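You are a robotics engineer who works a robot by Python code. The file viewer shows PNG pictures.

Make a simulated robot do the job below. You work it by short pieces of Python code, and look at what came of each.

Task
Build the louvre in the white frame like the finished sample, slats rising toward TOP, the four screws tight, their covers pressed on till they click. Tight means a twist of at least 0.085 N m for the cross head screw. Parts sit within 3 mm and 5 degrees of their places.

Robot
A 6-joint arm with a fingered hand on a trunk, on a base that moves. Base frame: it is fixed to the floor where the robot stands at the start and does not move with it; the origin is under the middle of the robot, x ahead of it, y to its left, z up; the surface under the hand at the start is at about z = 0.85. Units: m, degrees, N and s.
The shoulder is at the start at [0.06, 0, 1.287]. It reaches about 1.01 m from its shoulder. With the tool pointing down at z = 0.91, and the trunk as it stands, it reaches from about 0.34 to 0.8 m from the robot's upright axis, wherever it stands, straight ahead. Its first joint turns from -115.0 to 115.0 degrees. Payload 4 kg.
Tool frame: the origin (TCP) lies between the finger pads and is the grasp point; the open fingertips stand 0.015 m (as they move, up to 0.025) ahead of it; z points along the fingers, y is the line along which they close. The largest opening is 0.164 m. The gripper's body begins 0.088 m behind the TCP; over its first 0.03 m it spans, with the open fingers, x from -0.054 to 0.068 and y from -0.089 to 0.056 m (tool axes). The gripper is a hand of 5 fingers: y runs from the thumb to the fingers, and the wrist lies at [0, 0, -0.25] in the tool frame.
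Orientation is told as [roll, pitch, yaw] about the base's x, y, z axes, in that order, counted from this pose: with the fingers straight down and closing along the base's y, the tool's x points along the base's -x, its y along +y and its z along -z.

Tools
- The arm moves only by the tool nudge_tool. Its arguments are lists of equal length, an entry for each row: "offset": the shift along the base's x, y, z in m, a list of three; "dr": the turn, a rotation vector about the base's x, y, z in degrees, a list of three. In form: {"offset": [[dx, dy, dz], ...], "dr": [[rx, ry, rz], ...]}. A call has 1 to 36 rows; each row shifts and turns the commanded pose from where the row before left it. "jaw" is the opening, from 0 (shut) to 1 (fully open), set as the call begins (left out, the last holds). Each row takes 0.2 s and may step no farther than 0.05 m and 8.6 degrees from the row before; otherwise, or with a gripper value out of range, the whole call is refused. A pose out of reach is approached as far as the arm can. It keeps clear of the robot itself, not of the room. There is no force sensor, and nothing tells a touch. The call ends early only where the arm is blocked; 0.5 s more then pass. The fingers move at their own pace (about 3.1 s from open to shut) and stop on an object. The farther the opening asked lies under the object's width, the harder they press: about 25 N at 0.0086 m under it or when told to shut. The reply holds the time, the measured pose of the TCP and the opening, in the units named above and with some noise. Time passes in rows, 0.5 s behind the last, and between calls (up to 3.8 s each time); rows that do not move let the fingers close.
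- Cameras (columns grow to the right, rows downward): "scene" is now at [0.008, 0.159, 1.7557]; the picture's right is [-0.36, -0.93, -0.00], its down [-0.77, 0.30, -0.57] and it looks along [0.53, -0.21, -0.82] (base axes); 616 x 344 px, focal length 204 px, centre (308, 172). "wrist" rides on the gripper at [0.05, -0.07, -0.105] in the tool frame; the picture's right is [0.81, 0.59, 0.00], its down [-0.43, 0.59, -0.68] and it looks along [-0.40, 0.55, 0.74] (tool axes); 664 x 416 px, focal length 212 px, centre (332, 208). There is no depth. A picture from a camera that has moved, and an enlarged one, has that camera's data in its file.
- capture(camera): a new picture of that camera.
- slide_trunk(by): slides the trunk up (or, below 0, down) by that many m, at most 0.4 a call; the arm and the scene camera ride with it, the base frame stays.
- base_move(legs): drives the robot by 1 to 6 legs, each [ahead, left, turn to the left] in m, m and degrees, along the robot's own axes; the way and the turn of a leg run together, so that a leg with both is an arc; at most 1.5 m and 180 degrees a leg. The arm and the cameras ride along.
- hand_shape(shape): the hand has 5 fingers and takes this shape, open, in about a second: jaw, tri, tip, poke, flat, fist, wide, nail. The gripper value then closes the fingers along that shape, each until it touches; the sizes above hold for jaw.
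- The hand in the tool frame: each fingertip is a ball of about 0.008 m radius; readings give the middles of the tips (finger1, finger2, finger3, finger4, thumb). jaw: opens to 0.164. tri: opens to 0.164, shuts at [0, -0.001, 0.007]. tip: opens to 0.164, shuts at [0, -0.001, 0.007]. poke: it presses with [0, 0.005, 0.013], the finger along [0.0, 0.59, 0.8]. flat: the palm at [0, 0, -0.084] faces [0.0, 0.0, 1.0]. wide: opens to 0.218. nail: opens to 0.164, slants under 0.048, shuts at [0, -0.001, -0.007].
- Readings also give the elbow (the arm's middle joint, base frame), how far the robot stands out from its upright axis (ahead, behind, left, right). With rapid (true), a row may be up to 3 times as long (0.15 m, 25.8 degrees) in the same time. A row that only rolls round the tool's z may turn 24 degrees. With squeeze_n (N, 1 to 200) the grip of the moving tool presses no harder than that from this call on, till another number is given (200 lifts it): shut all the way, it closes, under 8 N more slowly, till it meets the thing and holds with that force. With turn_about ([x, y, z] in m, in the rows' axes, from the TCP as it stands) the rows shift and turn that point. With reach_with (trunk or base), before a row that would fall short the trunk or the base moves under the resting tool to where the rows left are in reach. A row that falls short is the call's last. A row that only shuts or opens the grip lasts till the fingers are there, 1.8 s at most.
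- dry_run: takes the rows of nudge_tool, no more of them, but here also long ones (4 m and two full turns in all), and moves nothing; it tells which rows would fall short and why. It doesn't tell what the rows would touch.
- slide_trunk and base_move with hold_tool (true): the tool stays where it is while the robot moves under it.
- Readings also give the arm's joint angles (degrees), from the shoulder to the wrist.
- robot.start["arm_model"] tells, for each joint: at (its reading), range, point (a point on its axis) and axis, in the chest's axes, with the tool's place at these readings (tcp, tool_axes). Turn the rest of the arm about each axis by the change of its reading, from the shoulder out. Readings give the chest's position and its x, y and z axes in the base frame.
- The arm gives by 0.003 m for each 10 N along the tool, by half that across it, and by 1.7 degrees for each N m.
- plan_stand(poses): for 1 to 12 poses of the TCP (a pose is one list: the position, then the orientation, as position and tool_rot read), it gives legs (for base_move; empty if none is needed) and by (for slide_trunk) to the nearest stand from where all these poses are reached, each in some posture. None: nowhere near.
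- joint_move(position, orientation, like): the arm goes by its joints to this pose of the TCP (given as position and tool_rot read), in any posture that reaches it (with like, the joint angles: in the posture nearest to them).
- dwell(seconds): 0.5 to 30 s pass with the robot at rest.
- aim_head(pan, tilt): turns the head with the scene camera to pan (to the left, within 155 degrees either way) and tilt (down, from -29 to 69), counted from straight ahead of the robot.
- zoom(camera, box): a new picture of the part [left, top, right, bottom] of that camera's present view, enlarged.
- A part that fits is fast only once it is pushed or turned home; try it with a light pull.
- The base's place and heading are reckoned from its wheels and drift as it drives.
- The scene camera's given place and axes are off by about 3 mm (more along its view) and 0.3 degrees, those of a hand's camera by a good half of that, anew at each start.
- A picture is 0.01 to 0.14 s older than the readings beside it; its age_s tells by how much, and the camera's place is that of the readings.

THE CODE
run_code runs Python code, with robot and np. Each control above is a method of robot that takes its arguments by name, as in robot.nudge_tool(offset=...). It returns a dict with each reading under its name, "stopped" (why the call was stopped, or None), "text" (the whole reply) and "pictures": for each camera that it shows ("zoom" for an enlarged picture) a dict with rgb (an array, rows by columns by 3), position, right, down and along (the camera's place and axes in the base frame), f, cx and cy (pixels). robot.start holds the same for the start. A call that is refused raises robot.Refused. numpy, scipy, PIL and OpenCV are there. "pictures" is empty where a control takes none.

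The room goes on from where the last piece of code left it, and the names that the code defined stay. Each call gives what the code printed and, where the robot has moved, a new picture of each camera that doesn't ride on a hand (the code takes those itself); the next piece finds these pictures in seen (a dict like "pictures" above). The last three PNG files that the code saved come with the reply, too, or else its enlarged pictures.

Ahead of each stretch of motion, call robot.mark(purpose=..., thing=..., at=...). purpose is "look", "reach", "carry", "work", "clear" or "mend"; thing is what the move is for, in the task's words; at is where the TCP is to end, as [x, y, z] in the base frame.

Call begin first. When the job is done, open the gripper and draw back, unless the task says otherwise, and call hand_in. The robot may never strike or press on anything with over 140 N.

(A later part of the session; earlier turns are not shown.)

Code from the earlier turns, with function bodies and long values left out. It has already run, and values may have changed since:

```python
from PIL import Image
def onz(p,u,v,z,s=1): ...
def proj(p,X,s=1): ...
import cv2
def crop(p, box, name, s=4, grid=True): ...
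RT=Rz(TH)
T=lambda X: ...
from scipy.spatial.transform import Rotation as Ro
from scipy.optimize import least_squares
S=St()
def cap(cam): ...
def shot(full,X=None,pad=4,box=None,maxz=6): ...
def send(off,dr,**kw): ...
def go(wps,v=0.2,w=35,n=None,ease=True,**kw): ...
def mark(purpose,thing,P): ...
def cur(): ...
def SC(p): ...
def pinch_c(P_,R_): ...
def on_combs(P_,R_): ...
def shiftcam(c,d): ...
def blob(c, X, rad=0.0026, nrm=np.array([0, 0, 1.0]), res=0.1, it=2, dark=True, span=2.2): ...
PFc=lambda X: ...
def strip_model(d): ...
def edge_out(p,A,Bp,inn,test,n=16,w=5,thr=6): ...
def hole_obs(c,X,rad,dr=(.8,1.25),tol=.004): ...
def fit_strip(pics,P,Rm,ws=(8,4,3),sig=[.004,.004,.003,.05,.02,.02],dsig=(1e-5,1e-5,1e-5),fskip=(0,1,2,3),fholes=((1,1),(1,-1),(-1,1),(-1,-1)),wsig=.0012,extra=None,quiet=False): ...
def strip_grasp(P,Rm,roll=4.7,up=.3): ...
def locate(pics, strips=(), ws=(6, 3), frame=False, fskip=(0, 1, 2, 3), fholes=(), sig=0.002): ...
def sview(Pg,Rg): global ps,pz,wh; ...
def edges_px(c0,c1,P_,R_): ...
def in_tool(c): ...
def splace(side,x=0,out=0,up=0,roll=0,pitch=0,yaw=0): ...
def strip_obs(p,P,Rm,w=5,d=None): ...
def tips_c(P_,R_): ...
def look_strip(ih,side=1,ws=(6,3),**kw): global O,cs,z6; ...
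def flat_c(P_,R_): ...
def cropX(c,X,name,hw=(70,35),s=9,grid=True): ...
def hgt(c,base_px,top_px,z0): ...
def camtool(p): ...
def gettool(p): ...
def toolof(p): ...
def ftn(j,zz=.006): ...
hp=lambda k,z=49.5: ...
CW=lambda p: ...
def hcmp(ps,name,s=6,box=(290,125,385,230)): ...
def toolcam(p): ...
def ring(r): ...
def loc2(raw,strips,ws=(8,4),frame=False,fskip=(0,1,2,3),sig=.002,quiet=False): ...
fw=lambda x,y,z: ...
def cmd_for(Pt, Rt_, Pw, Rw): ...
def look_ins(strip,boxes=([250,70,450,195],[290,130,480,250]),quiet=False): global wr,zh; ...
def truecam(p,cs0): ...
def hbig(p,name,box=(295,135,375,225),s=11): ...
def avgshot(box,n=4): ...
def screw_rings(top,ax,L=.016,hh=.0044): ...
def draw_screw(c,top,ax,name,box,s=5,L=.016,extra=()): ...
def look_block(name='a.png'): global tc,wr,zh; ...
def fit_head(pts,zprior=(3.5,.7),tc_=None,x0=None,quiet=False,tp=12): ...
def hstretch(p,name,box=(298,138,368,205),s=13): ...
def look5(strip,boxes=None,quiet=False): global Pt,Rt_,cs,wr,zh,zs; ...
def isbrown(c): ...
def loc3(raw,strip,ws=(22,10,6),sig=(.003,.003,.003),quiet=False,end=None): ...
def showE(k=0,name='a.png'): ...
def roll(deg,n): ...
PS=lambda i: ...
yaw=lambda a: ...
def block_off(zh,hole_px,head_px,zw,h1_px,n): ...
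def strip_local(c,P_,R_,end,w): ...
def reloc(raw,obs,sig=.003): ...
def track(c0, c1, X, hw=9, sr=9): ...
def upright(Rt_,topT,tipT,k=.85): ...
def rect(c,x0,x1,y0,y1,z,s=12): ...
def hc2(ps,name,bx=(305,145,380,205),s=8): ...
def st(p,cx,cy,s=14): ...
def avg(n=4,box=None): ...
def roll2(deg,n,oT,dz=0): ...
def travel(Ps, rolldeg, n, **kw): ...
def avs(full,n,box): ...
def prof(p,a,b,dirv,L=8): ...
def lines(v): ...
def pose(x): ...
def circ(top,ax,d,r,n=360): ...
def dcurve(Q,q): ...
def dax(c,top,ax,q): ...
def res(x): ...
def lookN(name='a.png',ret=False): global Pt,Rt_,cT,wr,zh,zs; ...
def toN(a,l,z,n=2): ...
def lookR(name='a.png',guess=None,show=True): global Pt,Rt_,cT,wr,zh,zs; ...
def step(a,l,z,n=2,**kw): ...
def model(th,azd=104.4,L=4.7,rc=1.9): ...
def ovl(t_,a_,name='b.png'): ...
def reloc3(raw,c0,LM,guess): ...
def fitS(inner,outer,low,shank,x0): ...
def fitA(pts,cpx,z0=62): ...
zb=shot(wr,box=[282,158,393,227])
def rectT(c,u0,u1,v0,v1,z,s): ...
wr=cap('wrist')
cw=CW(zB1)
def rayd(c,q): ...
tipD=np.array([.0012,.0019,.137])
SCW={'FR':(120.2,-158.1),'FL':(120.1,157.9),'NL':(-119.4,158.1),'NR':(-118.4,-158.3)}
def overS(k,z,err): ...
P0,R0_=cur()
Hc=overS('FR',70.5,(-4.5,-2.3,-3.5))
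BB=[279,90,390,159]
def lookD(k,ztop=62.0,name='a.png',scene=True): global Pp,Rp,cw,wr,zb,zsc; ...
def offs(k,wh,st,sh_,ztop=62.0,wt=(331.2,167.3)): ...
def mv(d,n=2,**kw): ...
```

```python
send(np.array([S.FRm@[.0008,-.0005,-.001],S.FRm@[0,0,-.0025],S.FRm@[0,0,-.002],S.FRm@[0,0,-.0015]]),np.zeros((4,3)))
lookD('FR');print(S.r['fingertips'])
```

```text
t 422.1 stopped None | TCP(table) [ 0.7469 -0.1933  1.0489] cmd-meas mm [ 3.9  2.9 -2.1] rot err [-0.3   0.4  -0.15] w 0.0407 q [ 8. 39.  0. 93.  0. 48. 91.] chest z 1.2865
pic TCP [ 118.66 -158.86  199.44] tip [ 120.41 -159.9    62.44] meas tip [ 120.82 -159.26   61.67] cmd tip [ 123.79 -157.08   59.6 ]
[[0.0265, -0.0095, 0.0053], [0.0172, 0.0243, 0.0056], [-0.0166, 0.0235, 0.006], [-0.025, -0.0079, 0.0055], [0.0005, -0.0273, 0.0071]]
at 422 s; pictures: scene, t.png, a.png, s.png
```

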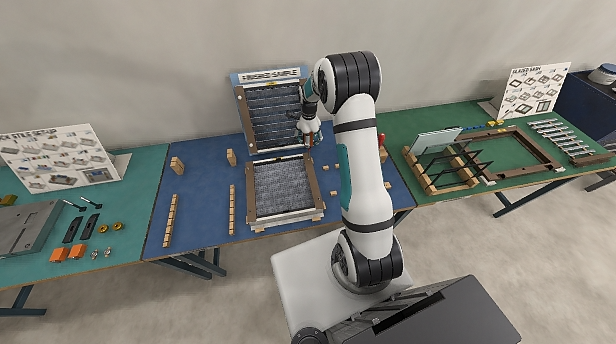

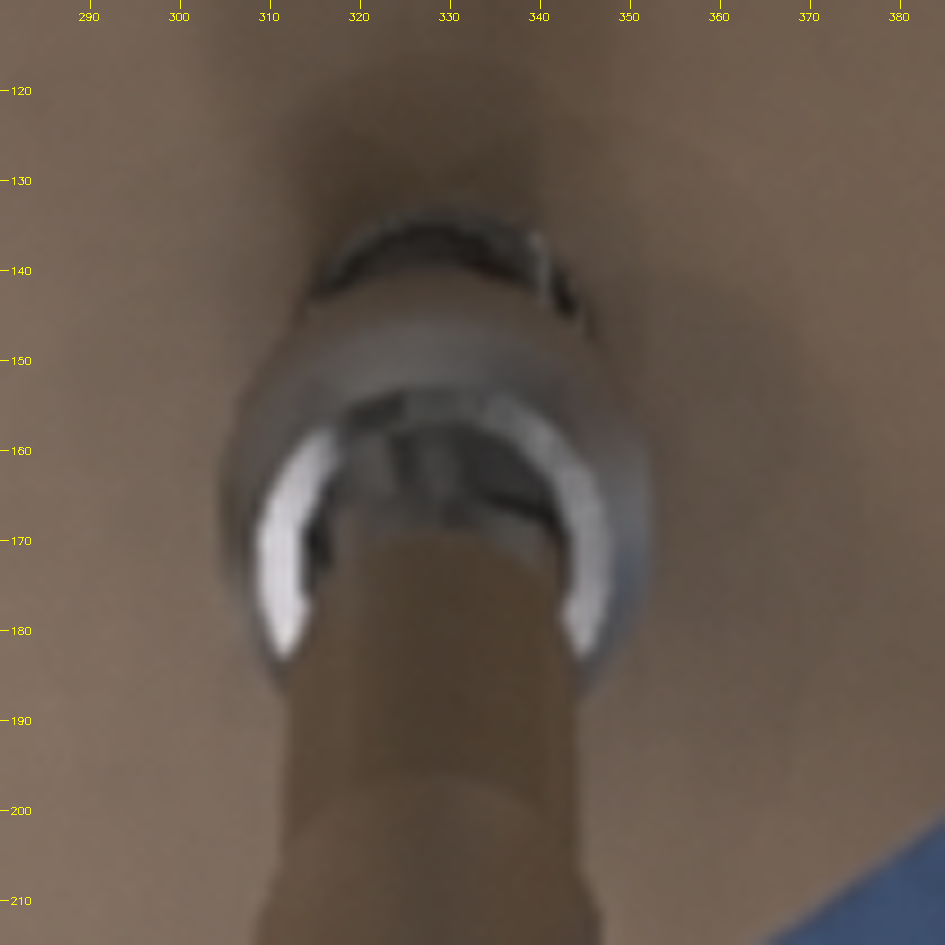

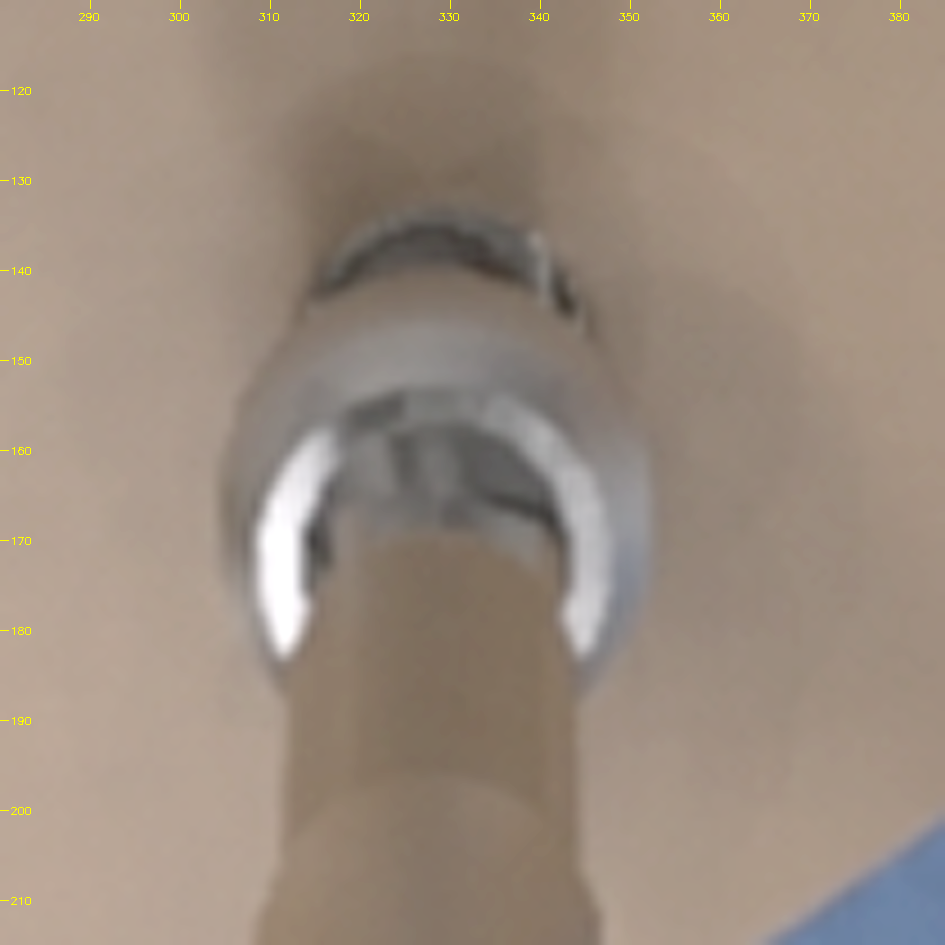

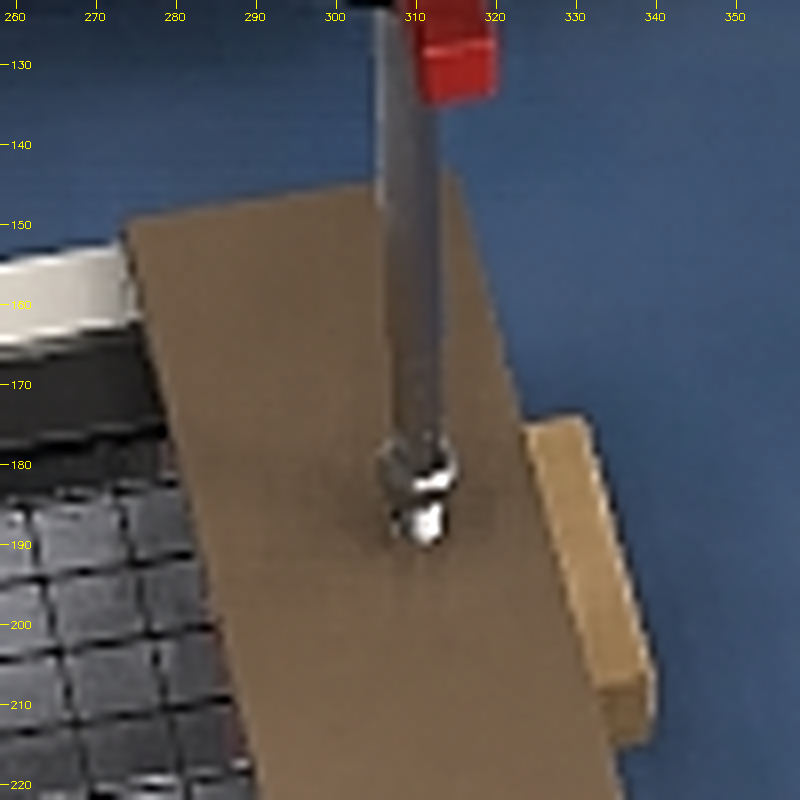

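```python
zb0=zb
mv([0,0,-2.5],n=2)
lookD('FR');print(S.r['fingertips'])
```

```text
t 422.8 stopped None | TCP(table) [ 0.7467 -0.1928  1.0464] cmd-meas mm [ 4.1  2.4 -2.1] rot err [-0.4   0.4  -0.25] w 0.041 q [ 8. 39.  0. 93.  0. 48. 91.] chest z 1.2865
pic TCP [ 118.26 -158.14  195.29] tip [ 120.04 -159.29   58.29] meas tip [ 120.64 -158.54   59.17] cmd tip [ 123.79 -157.08   57.1 ]
[[0.0265, -0.0095, 0.0053], [0.0172, 0.0243, 0.0056], [-0.0166, 0.0235, 0.006], [-0.025, -0.0079, 0.0055], [-0.0001, -0.0271, 0.0058]]
at 426 s; pictures: scene, t.png, a.png, s.png
```

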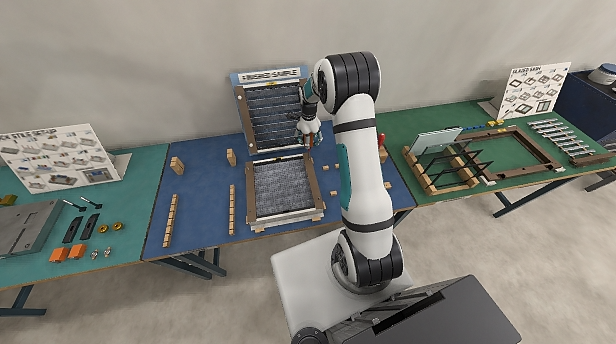

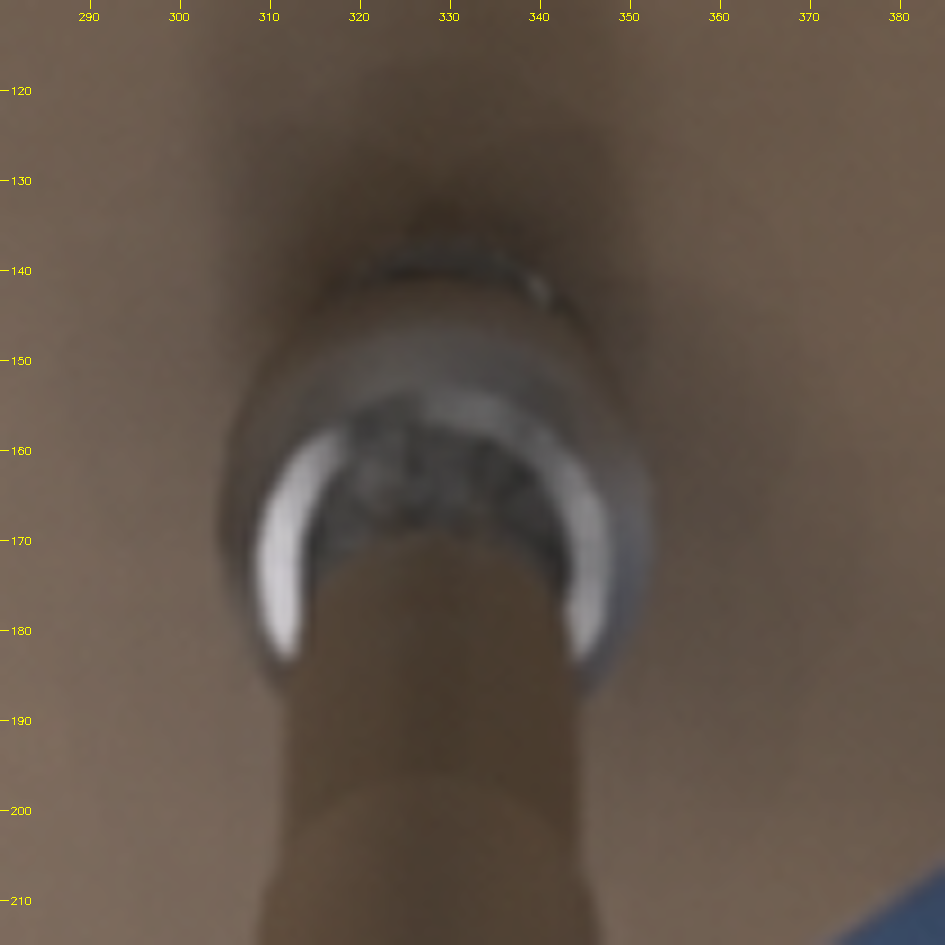

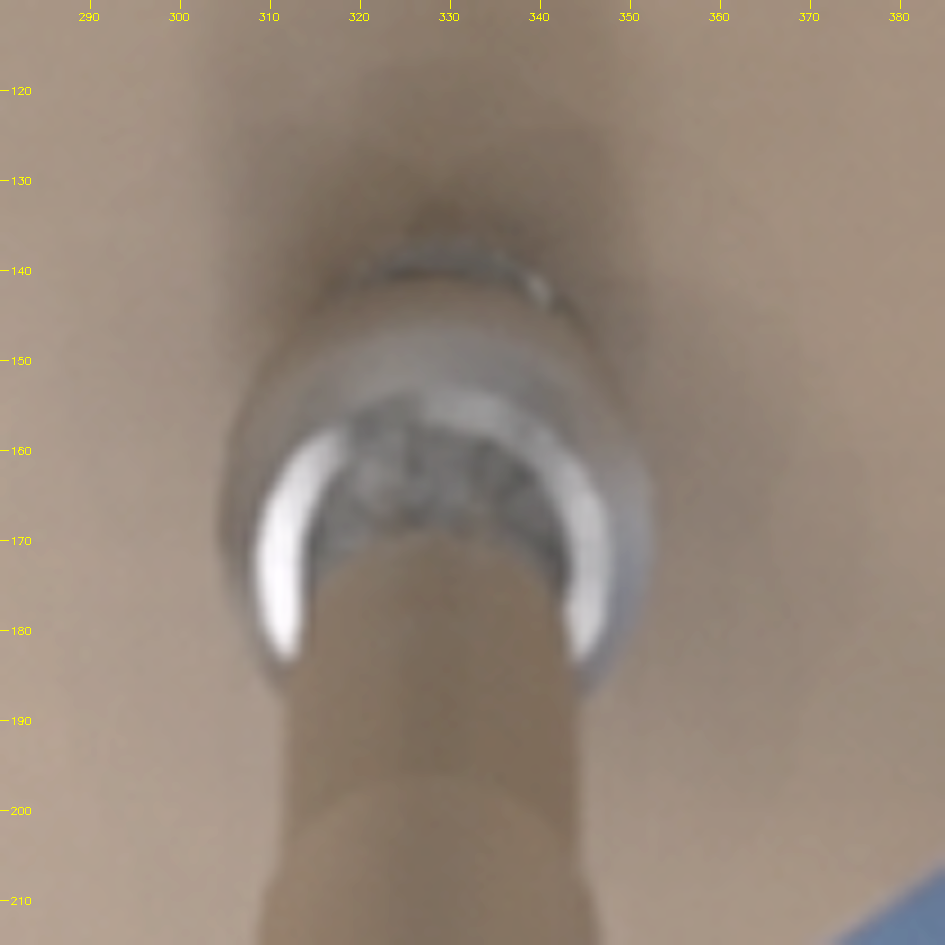

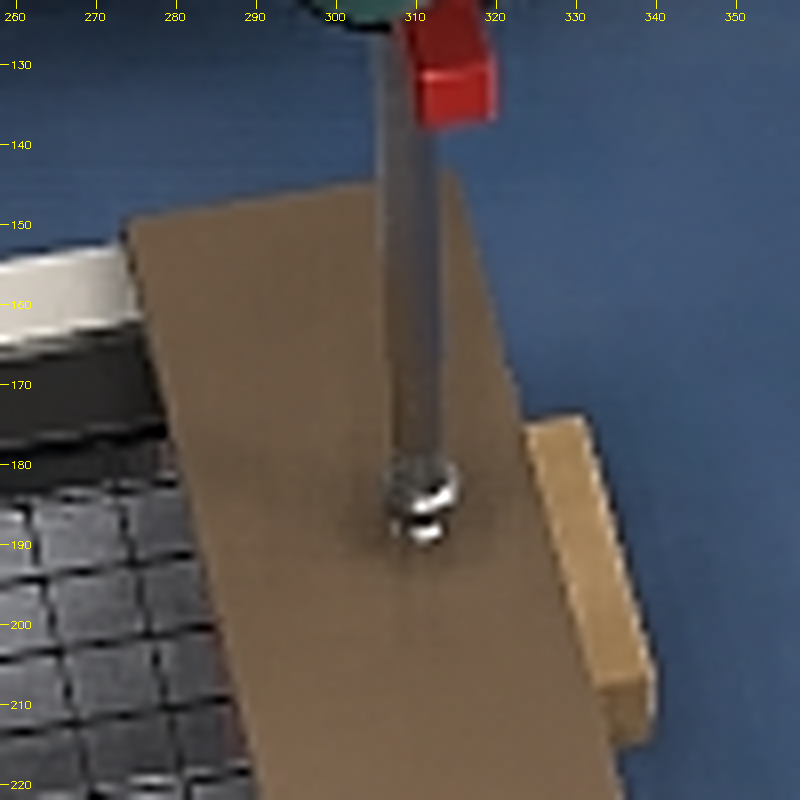

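```python
send(np.array([[0,0,-.0015]]+[[0,0,-.00075]]*10),np.zeros((11,3)))
wr=cap('wrist');seq=[shot(wr,box=BB) for _ in range(3)]
lookD('FR');print(S.r['fingertips'])
hc2(seq,'h.png',bx=(295,135,365,200),s=6)
```

```text
t 429.7 stopped None | TCP(table) [ 0.7496 -0.1914  1.0405] cmd-meas mm [ 1.2  1.  -5.2] rot err [-0.4   0.4  -0.65] w 0.042 q [ 8. 40.  0. 93.  1. 47. 90.] chest z 1.2869
pic TCP [ 119.5  -158.08  188.98] tip [ 121.8  -158.38   51.98] meas tip [ 123.55 -157.12   53.27] cmd tip [ 123.79 -157.08   48.1 ]
[[0.0277, -0.0093, 0.006], [0.017, 0.0235, 0.0046], [-0.0117, 0.0267, 0.0054], [-0.0229, -0.0053, 0.0041], [-0.0001, -0.0271, 0.0058]]
at 435 s; pictures: scene, a.png, s.png, t.png
```

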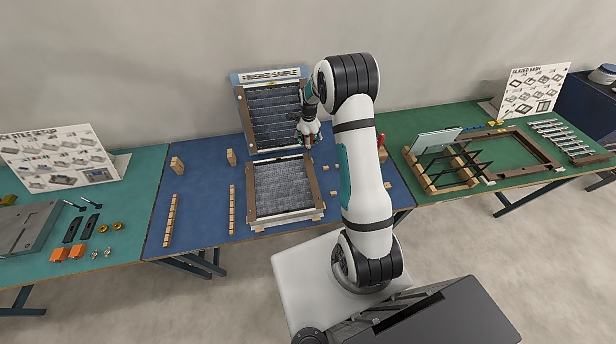

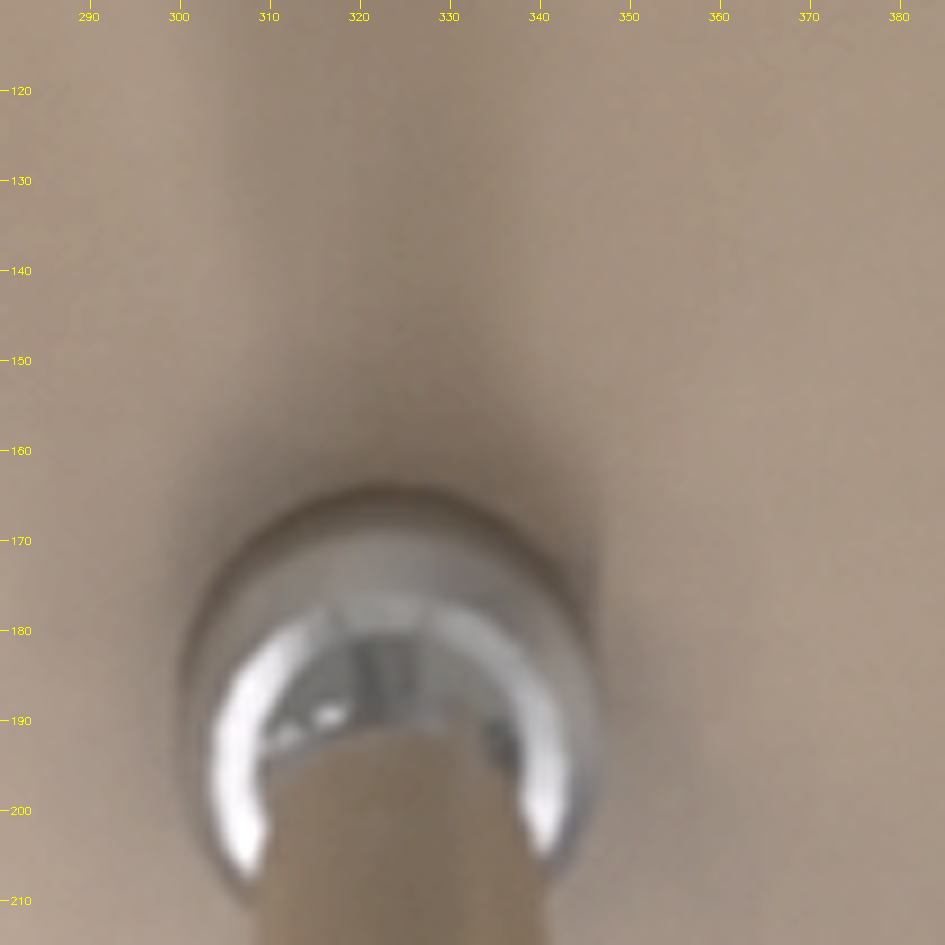

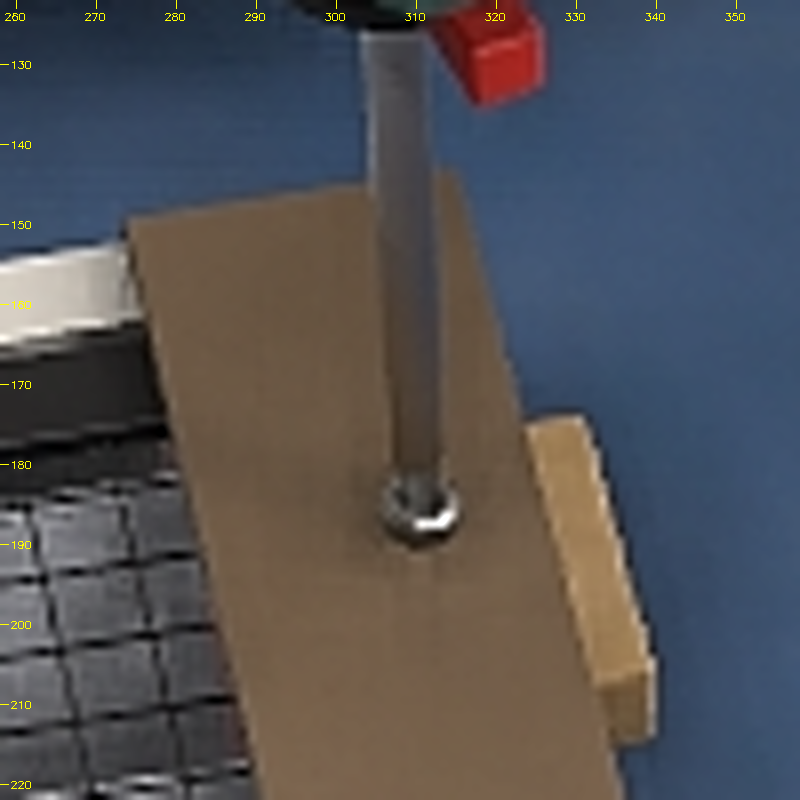

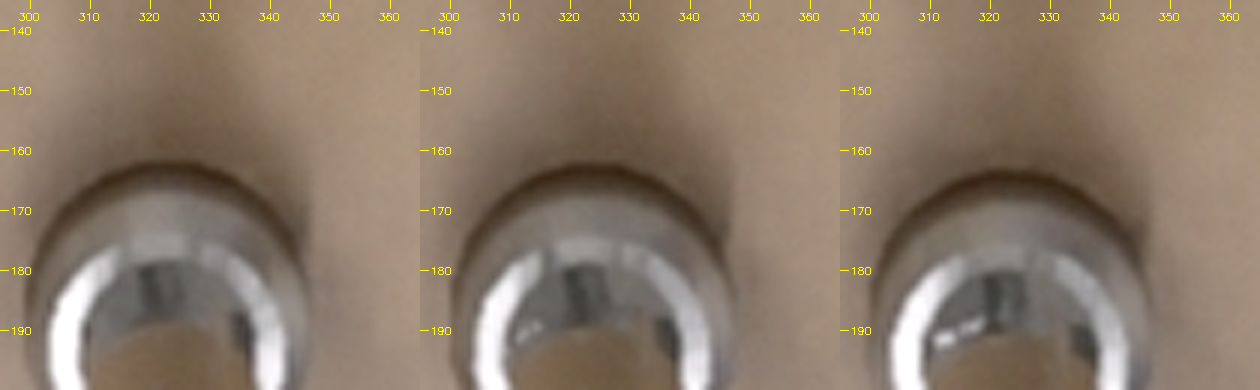

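```python
mark('clear','screw',cur()[0]+[0,0,.026])
send(np.array([[0,0,.006],[0,0,.008],[0,0,.008],[0,0,.004]]),np.zeros((4,3)))
lookD('FR');print(S.r['fingertips'])
Image.fromarray(cv2.resize(wr['rgb'],None,fx=2,fy=2,interpolation=cv2.INTER_CUBIC)).save('w.png')
Image.fromarray(cv2.resize(zb['rgb'],None,fx=2,fy=2,interpolation=cv2.INTER_CUBIC)).save('z.png')
Image.fromarray(cv2.resize(zsc['rgb'],None,fx=2,fy=2,interpolation=cv2.INTER_CUBIC)).save('c.png')
```

```text
t 436.5 stopped None | TCP(table) [ 0.7475 -0.1922  1.0602] cmd-meas mm [3.3 1.8 1.1] rot err [-0.3   0.2  -0.25] w 0.041 q [ 8. 38.  0. 93.  0. 49. 91.] chest z 1.2867
pic TCP [ 118.68 -157.12  208.19] tip [ 120.29 -158.36   71.19] meas tip [ 120.97 -158.14   72.96] cmd tip [ 123.79 -157.08   74.1 ]
[[0.0281, -0.0105, 0.0071], [0.0135, 0.0226, 0.0043], [-0.0038, 0.0267, 0.0031], [-0.0221, -0.0009, 0.0045], [-0.0001, -0.0271, 0.0058]]
at 436 s; pictures: scene, w.png, z.png, c.png
```

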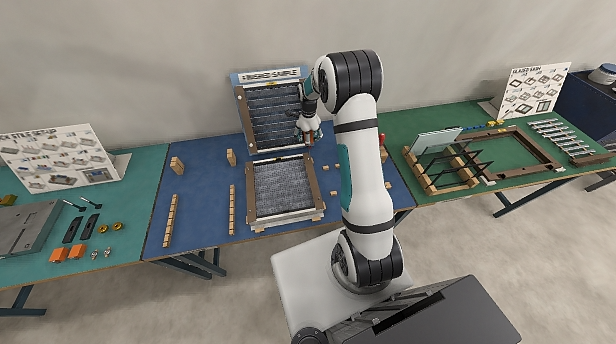

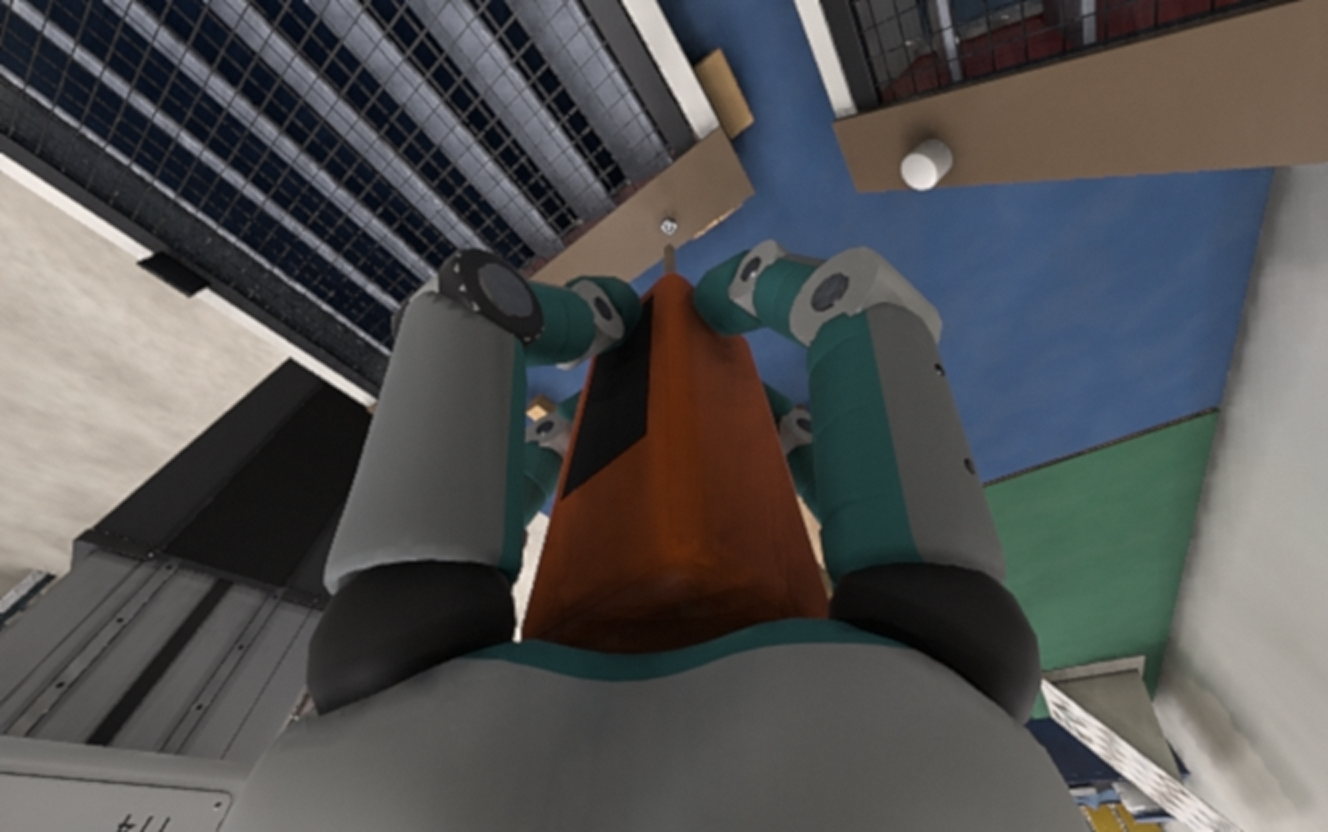

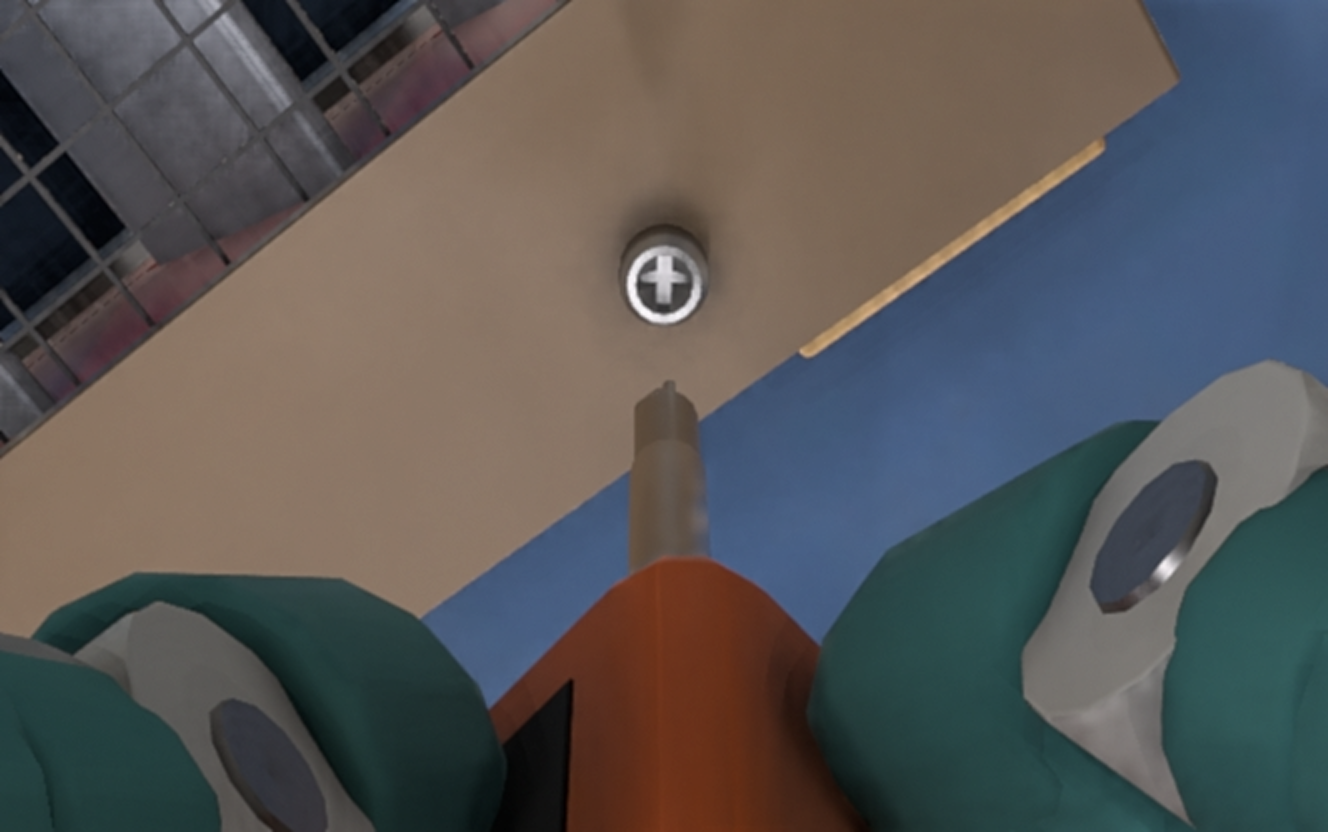

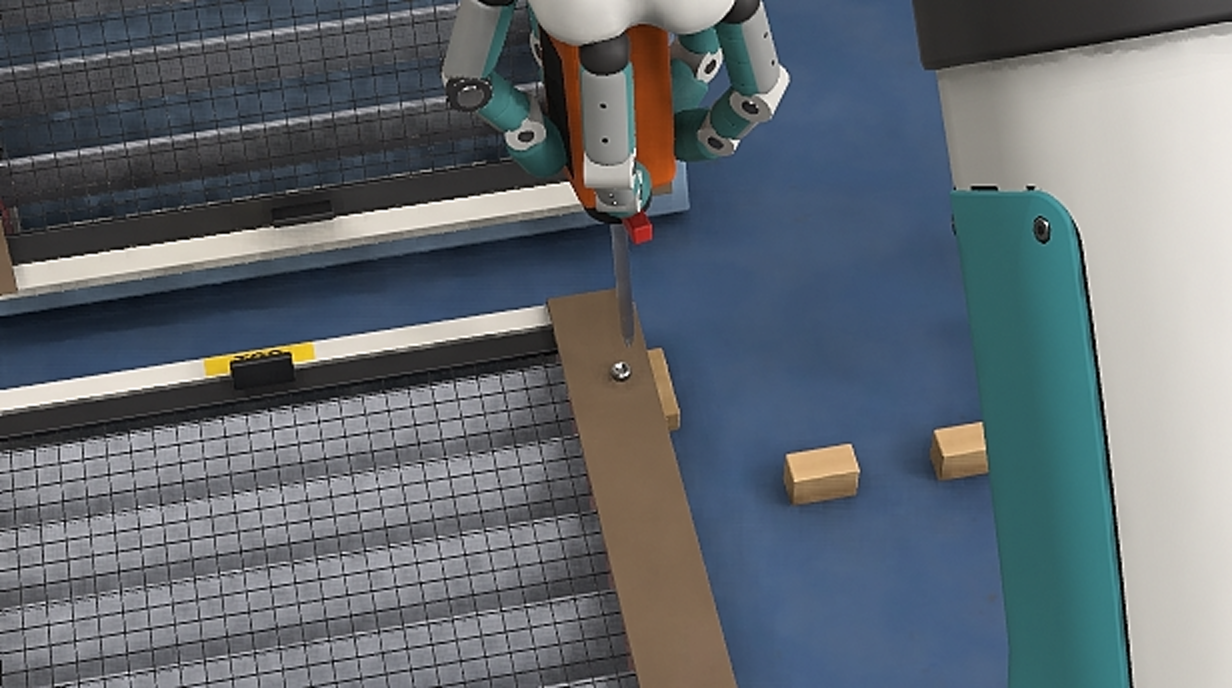

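```python
crop(zsc,(290,100,340,200),'a.png',10);crop(zb,(300,100,370,300),'b.png',5)
cs_=SC(zsc);X=fw(*SCW['FR'],53.7);Xw=onz(cw,332.0,142.5,X[2]);print('head pic',PFc(Xw))
n=np.cross(rayd(cw,(335,280)),rayd(cw,(333.3,210)));o=cs_['position']+(Xw-onz(cs_,310.3,185.0,X[2]));d=rayd(cs_,(314.6,173.3))
Xt=o+d*((cw['position']-o)@n)/(d@n);print('tip',PFc(Xt),'tool',(Rp.T@(Xt-Pp)*1000).round(1),'px',proj(cw,Xt))
d2=rayd(cs_,(310.7,118));X2=o+d2*((cw['position']-o)@n)/(d2@n);print('up',PFc(X2),(Rp.T@(X2-Pp)*1000).round(1),'tilt',np.degrees((Xt-X2)[:2]/np.linalg.norm(Xt-X2)))
```

```text
head pic [ 119.88 -159.55   53.7 ]
tip [ 117.53 -162.95   72.37] tool [ -1.6   6.5 135.8] px [333.0362 199.1393]
up [ 119.53 -159.86  144.01] [ 0.6  3.  64.2] tilt [-1.9911 -2.1622]
at 436 s; pictures: a.png, b.png
```

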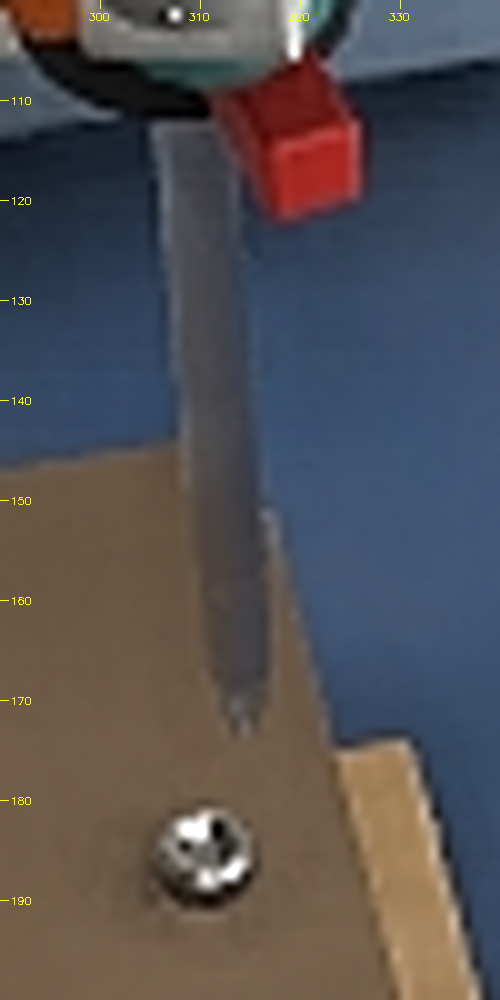

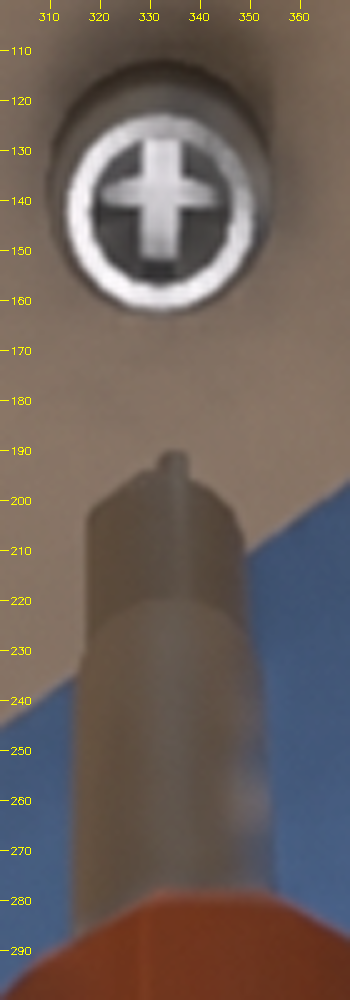

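```python
tipD=np.array([-.0013,.006,.1358]);axD=np.array([-.028,.046,1]);axD/=np.linalg.norm(axD);WT=(333.2,196)
def rotD():
    a=S.R@axD;return RT.T@Ro.from_rotvec(np.cross(a,[0,0,-1.])).as_matrix()@S.cR
def overS(k,z,err,Rn): return T(fw(*SCW[k],z)-RT@Rn@tipD)-np.array(err)/1000
Rn=rotD();P0,R0_=cur();Hc=overS('FL',68.5,(-2.9,-2.6,-2.9),Rn)
mark('carry','power driver',Hc)
go([(P0*.8+Hc*.2+[0,0,.012],Rn),(Hc+[0,-.015,.013],Rn),(Hc,Rn)],v=.22)
def lookD(k,name='a.png',cy=178):
    global wr,zb,cw,Pp,Rp,zsc
    wr=cap('wrist');zb=avs(wr,2,BB);cw=CW(zb);Pp,Rp=toolof(zb)
    print('pic tip',PFc(Pp+Rp@tipD),'meas tip',PFc(S.P+S.R@tipD),'cmd tip',PFc(S.cP+S.cR@tipD))
    sc=cap('scene');q=proj(sc,fw(*SCW[k],70));zsc=avs(sc,2,list(np.r_[q-[51.5,29],q+[51.5,29]]))
    crop(zb,(290,cy-45,375,cy+55),'t.png',8);a=np.clip((np.array(Image.open('t.png'))/255.)**.7*300,0,255).astype(np.uint8)
    crop(zsc,(278,128,338,208),'t.png',10);b=np.array(Image.open('t.png'));Image.fromarray(np.hstack([a,b])).save('t.png')
lookD('FL')
```

```text
t 439.2 stopped None | TCP(table) [0.7469 0.1251 1.055 ] cmd-meas mm [3.9 0.6 2.6] rot err [-0.06  0.11 -0.28] w 0.0406 q [-19.  49.   0.  73.   2.  55. 118.] chest z 1.2868
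pic tip [119.8  157.64  68.57] meas tip [119.35 160.04  68.85] cmd tip [122.99 160.51  71.4 ]
at 439 s; pictures: scene, t.png
```

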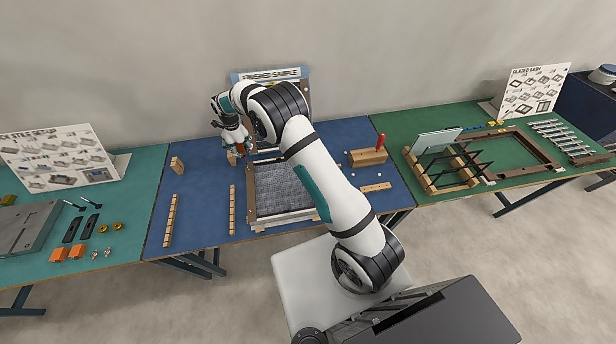

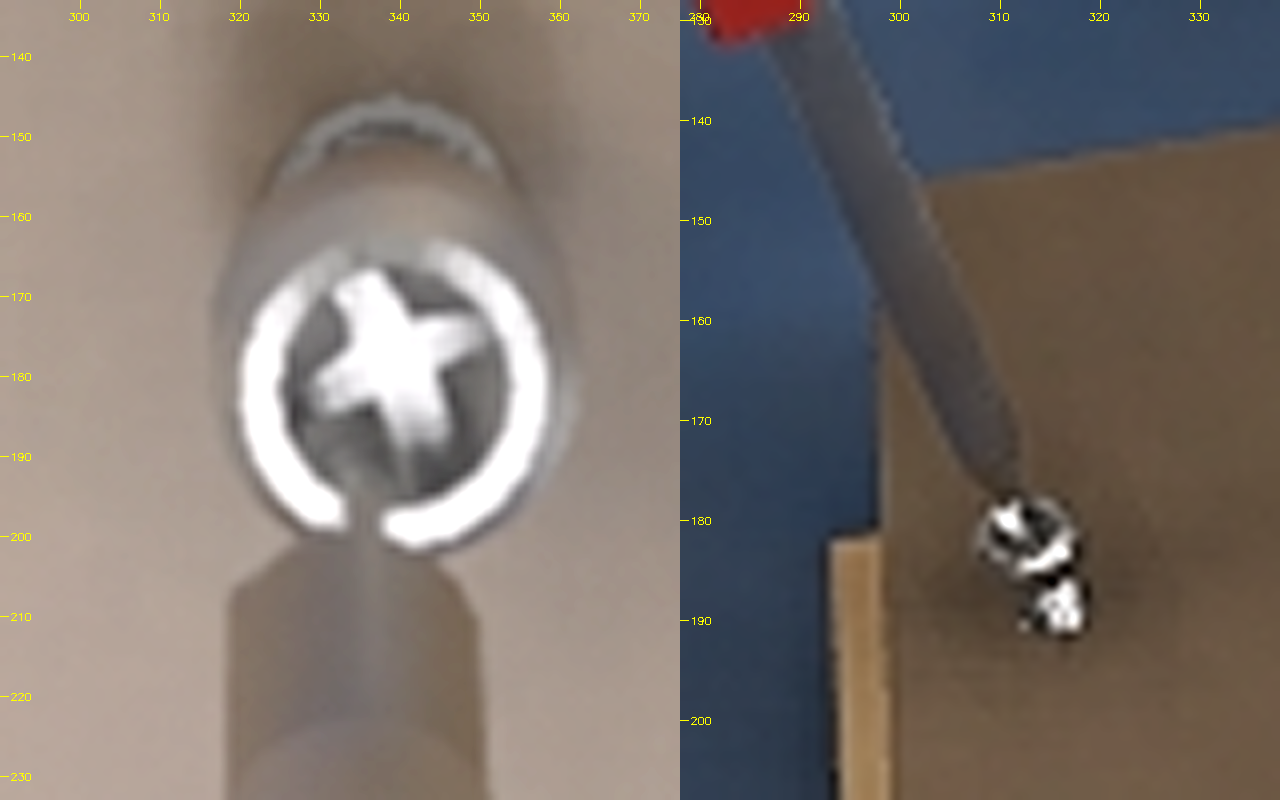

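```python
dd=offs('FL',(339.3,181.7),(311.3,178.2),(312.5,181.3),wt=(334.2,199))
```

```text
tip-head [-1.53 -0.41  6.35] res [ 0.1  0.1 -0.2  0.2  0.1] head(pic) [121.18 157.4   62.  ]
at 439 s; pictures: none, as the robot has not moved
```

```python
mark('work','screw',T(fw(*SCW['FL'],52)-S.cR@tipD))
mv([1.6,.4,-5.8],n=3);lookD('FL',cy=190)
```

```text
t 440.0 stopped None | TCP(table) [0.7476 0.1243 1.0502] cmd-meas mm [4.8 1.8 1.6] rot err [-0.06  0.01 -0.08] w 0.0406 q [-19.  50.   0.  73.   2.  55. 118.] chest z 1.2868
pic tip [121.21 159.92  63.34] meas tip [119.85 159.24  64.04] cmd tip [124.59 160.91  65.6 ]
at 440 s; pictures: scene, t.png
```

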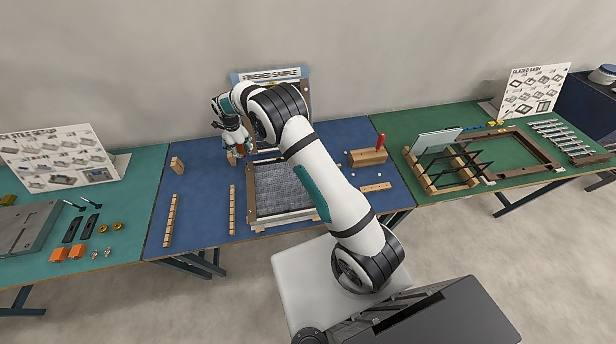

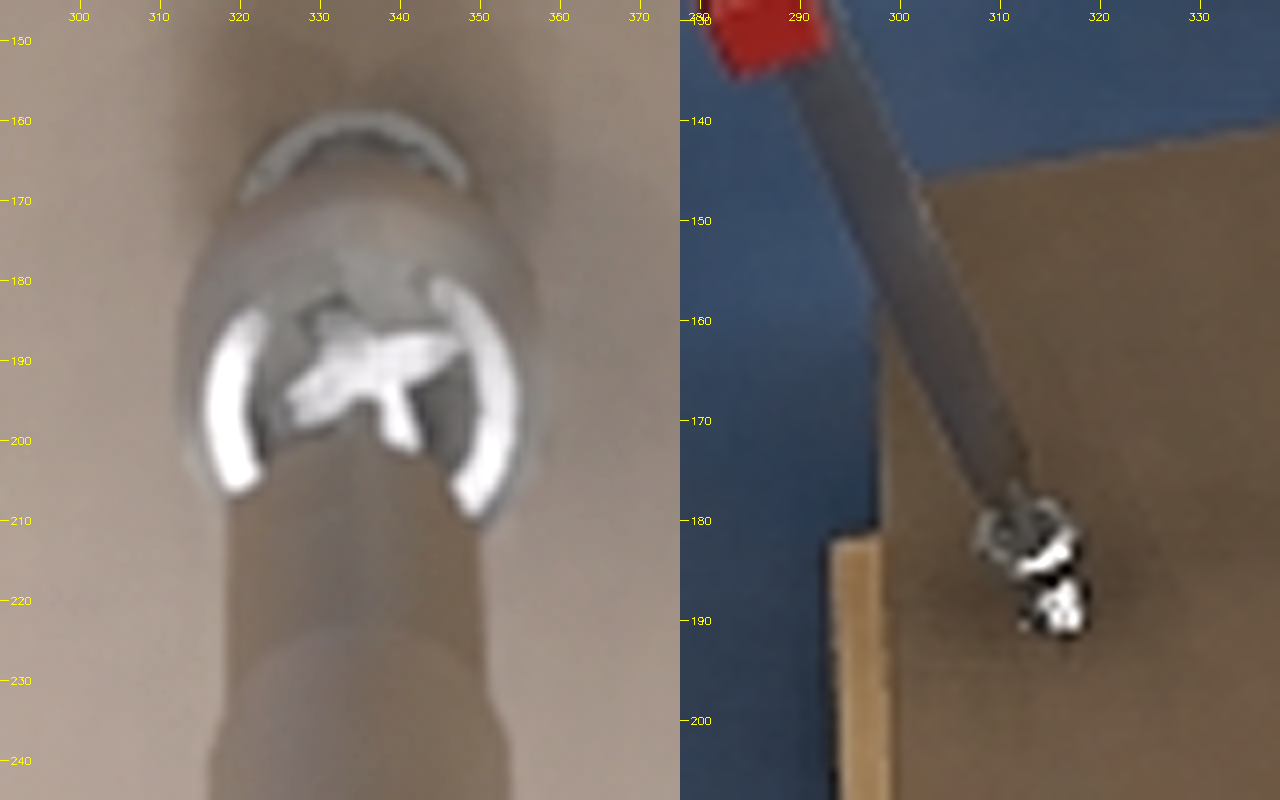

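```python
def drive(k,tot=18.0,lat=(0,0),hold=2):
    z=np.r_[3.5,2.5,2.0+tot-17.2,[9.2/12]*12,[0]*hold];o=np.zeros((len(z),3));o[:,2]=-z/1000;o[0,:2]=(S.FRm@[lat[0],lat[1],0])[:2]/1000
    r=send(o,np.zeros((len(z),3)));print(' pressed: meas tip',PFc(S.P+S.R@tipD),'cmd tip',PFc(S.cP+S.cR@tipD),r['fingertips'])
    mark('clear','screw',cur()[0]+[0,0,.026])
    send(np.array([[0,0,.007],[0,0,.008],[0,0,.007],[0,0,.004]]),np.zeros((4,3)));print(S.r['fingertips'])
    lookD(k,cy=165)
drive('FL')
Image.fromarray(cv2.resize(zb['rgb'],None,fx=2,fy=2,interpolation=cv2.INTER_CUBIC)).save('z.png')
```

```text
t 443.7 stopped None | TCP(table) [0.7488 0.1248 1.0377] cmd-meas mm [ 3.6  1.3 -3.9] rot err [-0.26  0.31 -0.39] w 0.0411 q [-19.  51.   0.  72.   2.  54. 118.] chest z 1.2872
 pressed: meas tip [121.69 160.24  51.55] cmd tip [124.59 160.91  47.6 ] [[0.0278, -0.0133, 0.0072], [0.0148, 0.021, 0.0032], [-0.0019, 0.025, 0.0018], [-0.0216, -0.0002, 0.0034], [-0.0001, -0.0271, 0.0058]]
t 445.3 stopped None | TCP(table) [0.7475 0.1244 1.0557] cmd-meas mm [4.9 1.7 4.1] rot err [-0.06  0.21 -0.18] w 0.0408 q [-19.  49.   0.  73.   2.  55. 118.] chest z 1.2876
[[0.0279, -0.0111, 0.0071], [0.0124, 0.0224, 0.0044], [-0.0033, 0.0246, 0.0023], [-0.0224, -0.0004, 0.0039], [-0.0001, -0.0271, 0.0058]]
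pic tip [121.61 160.    69.89] meas tip [120.21 159.33  69.55] cmd tip [124.59 160.91  73.6 ]
at 445 s; pictures: scene, t.png, z.png
```

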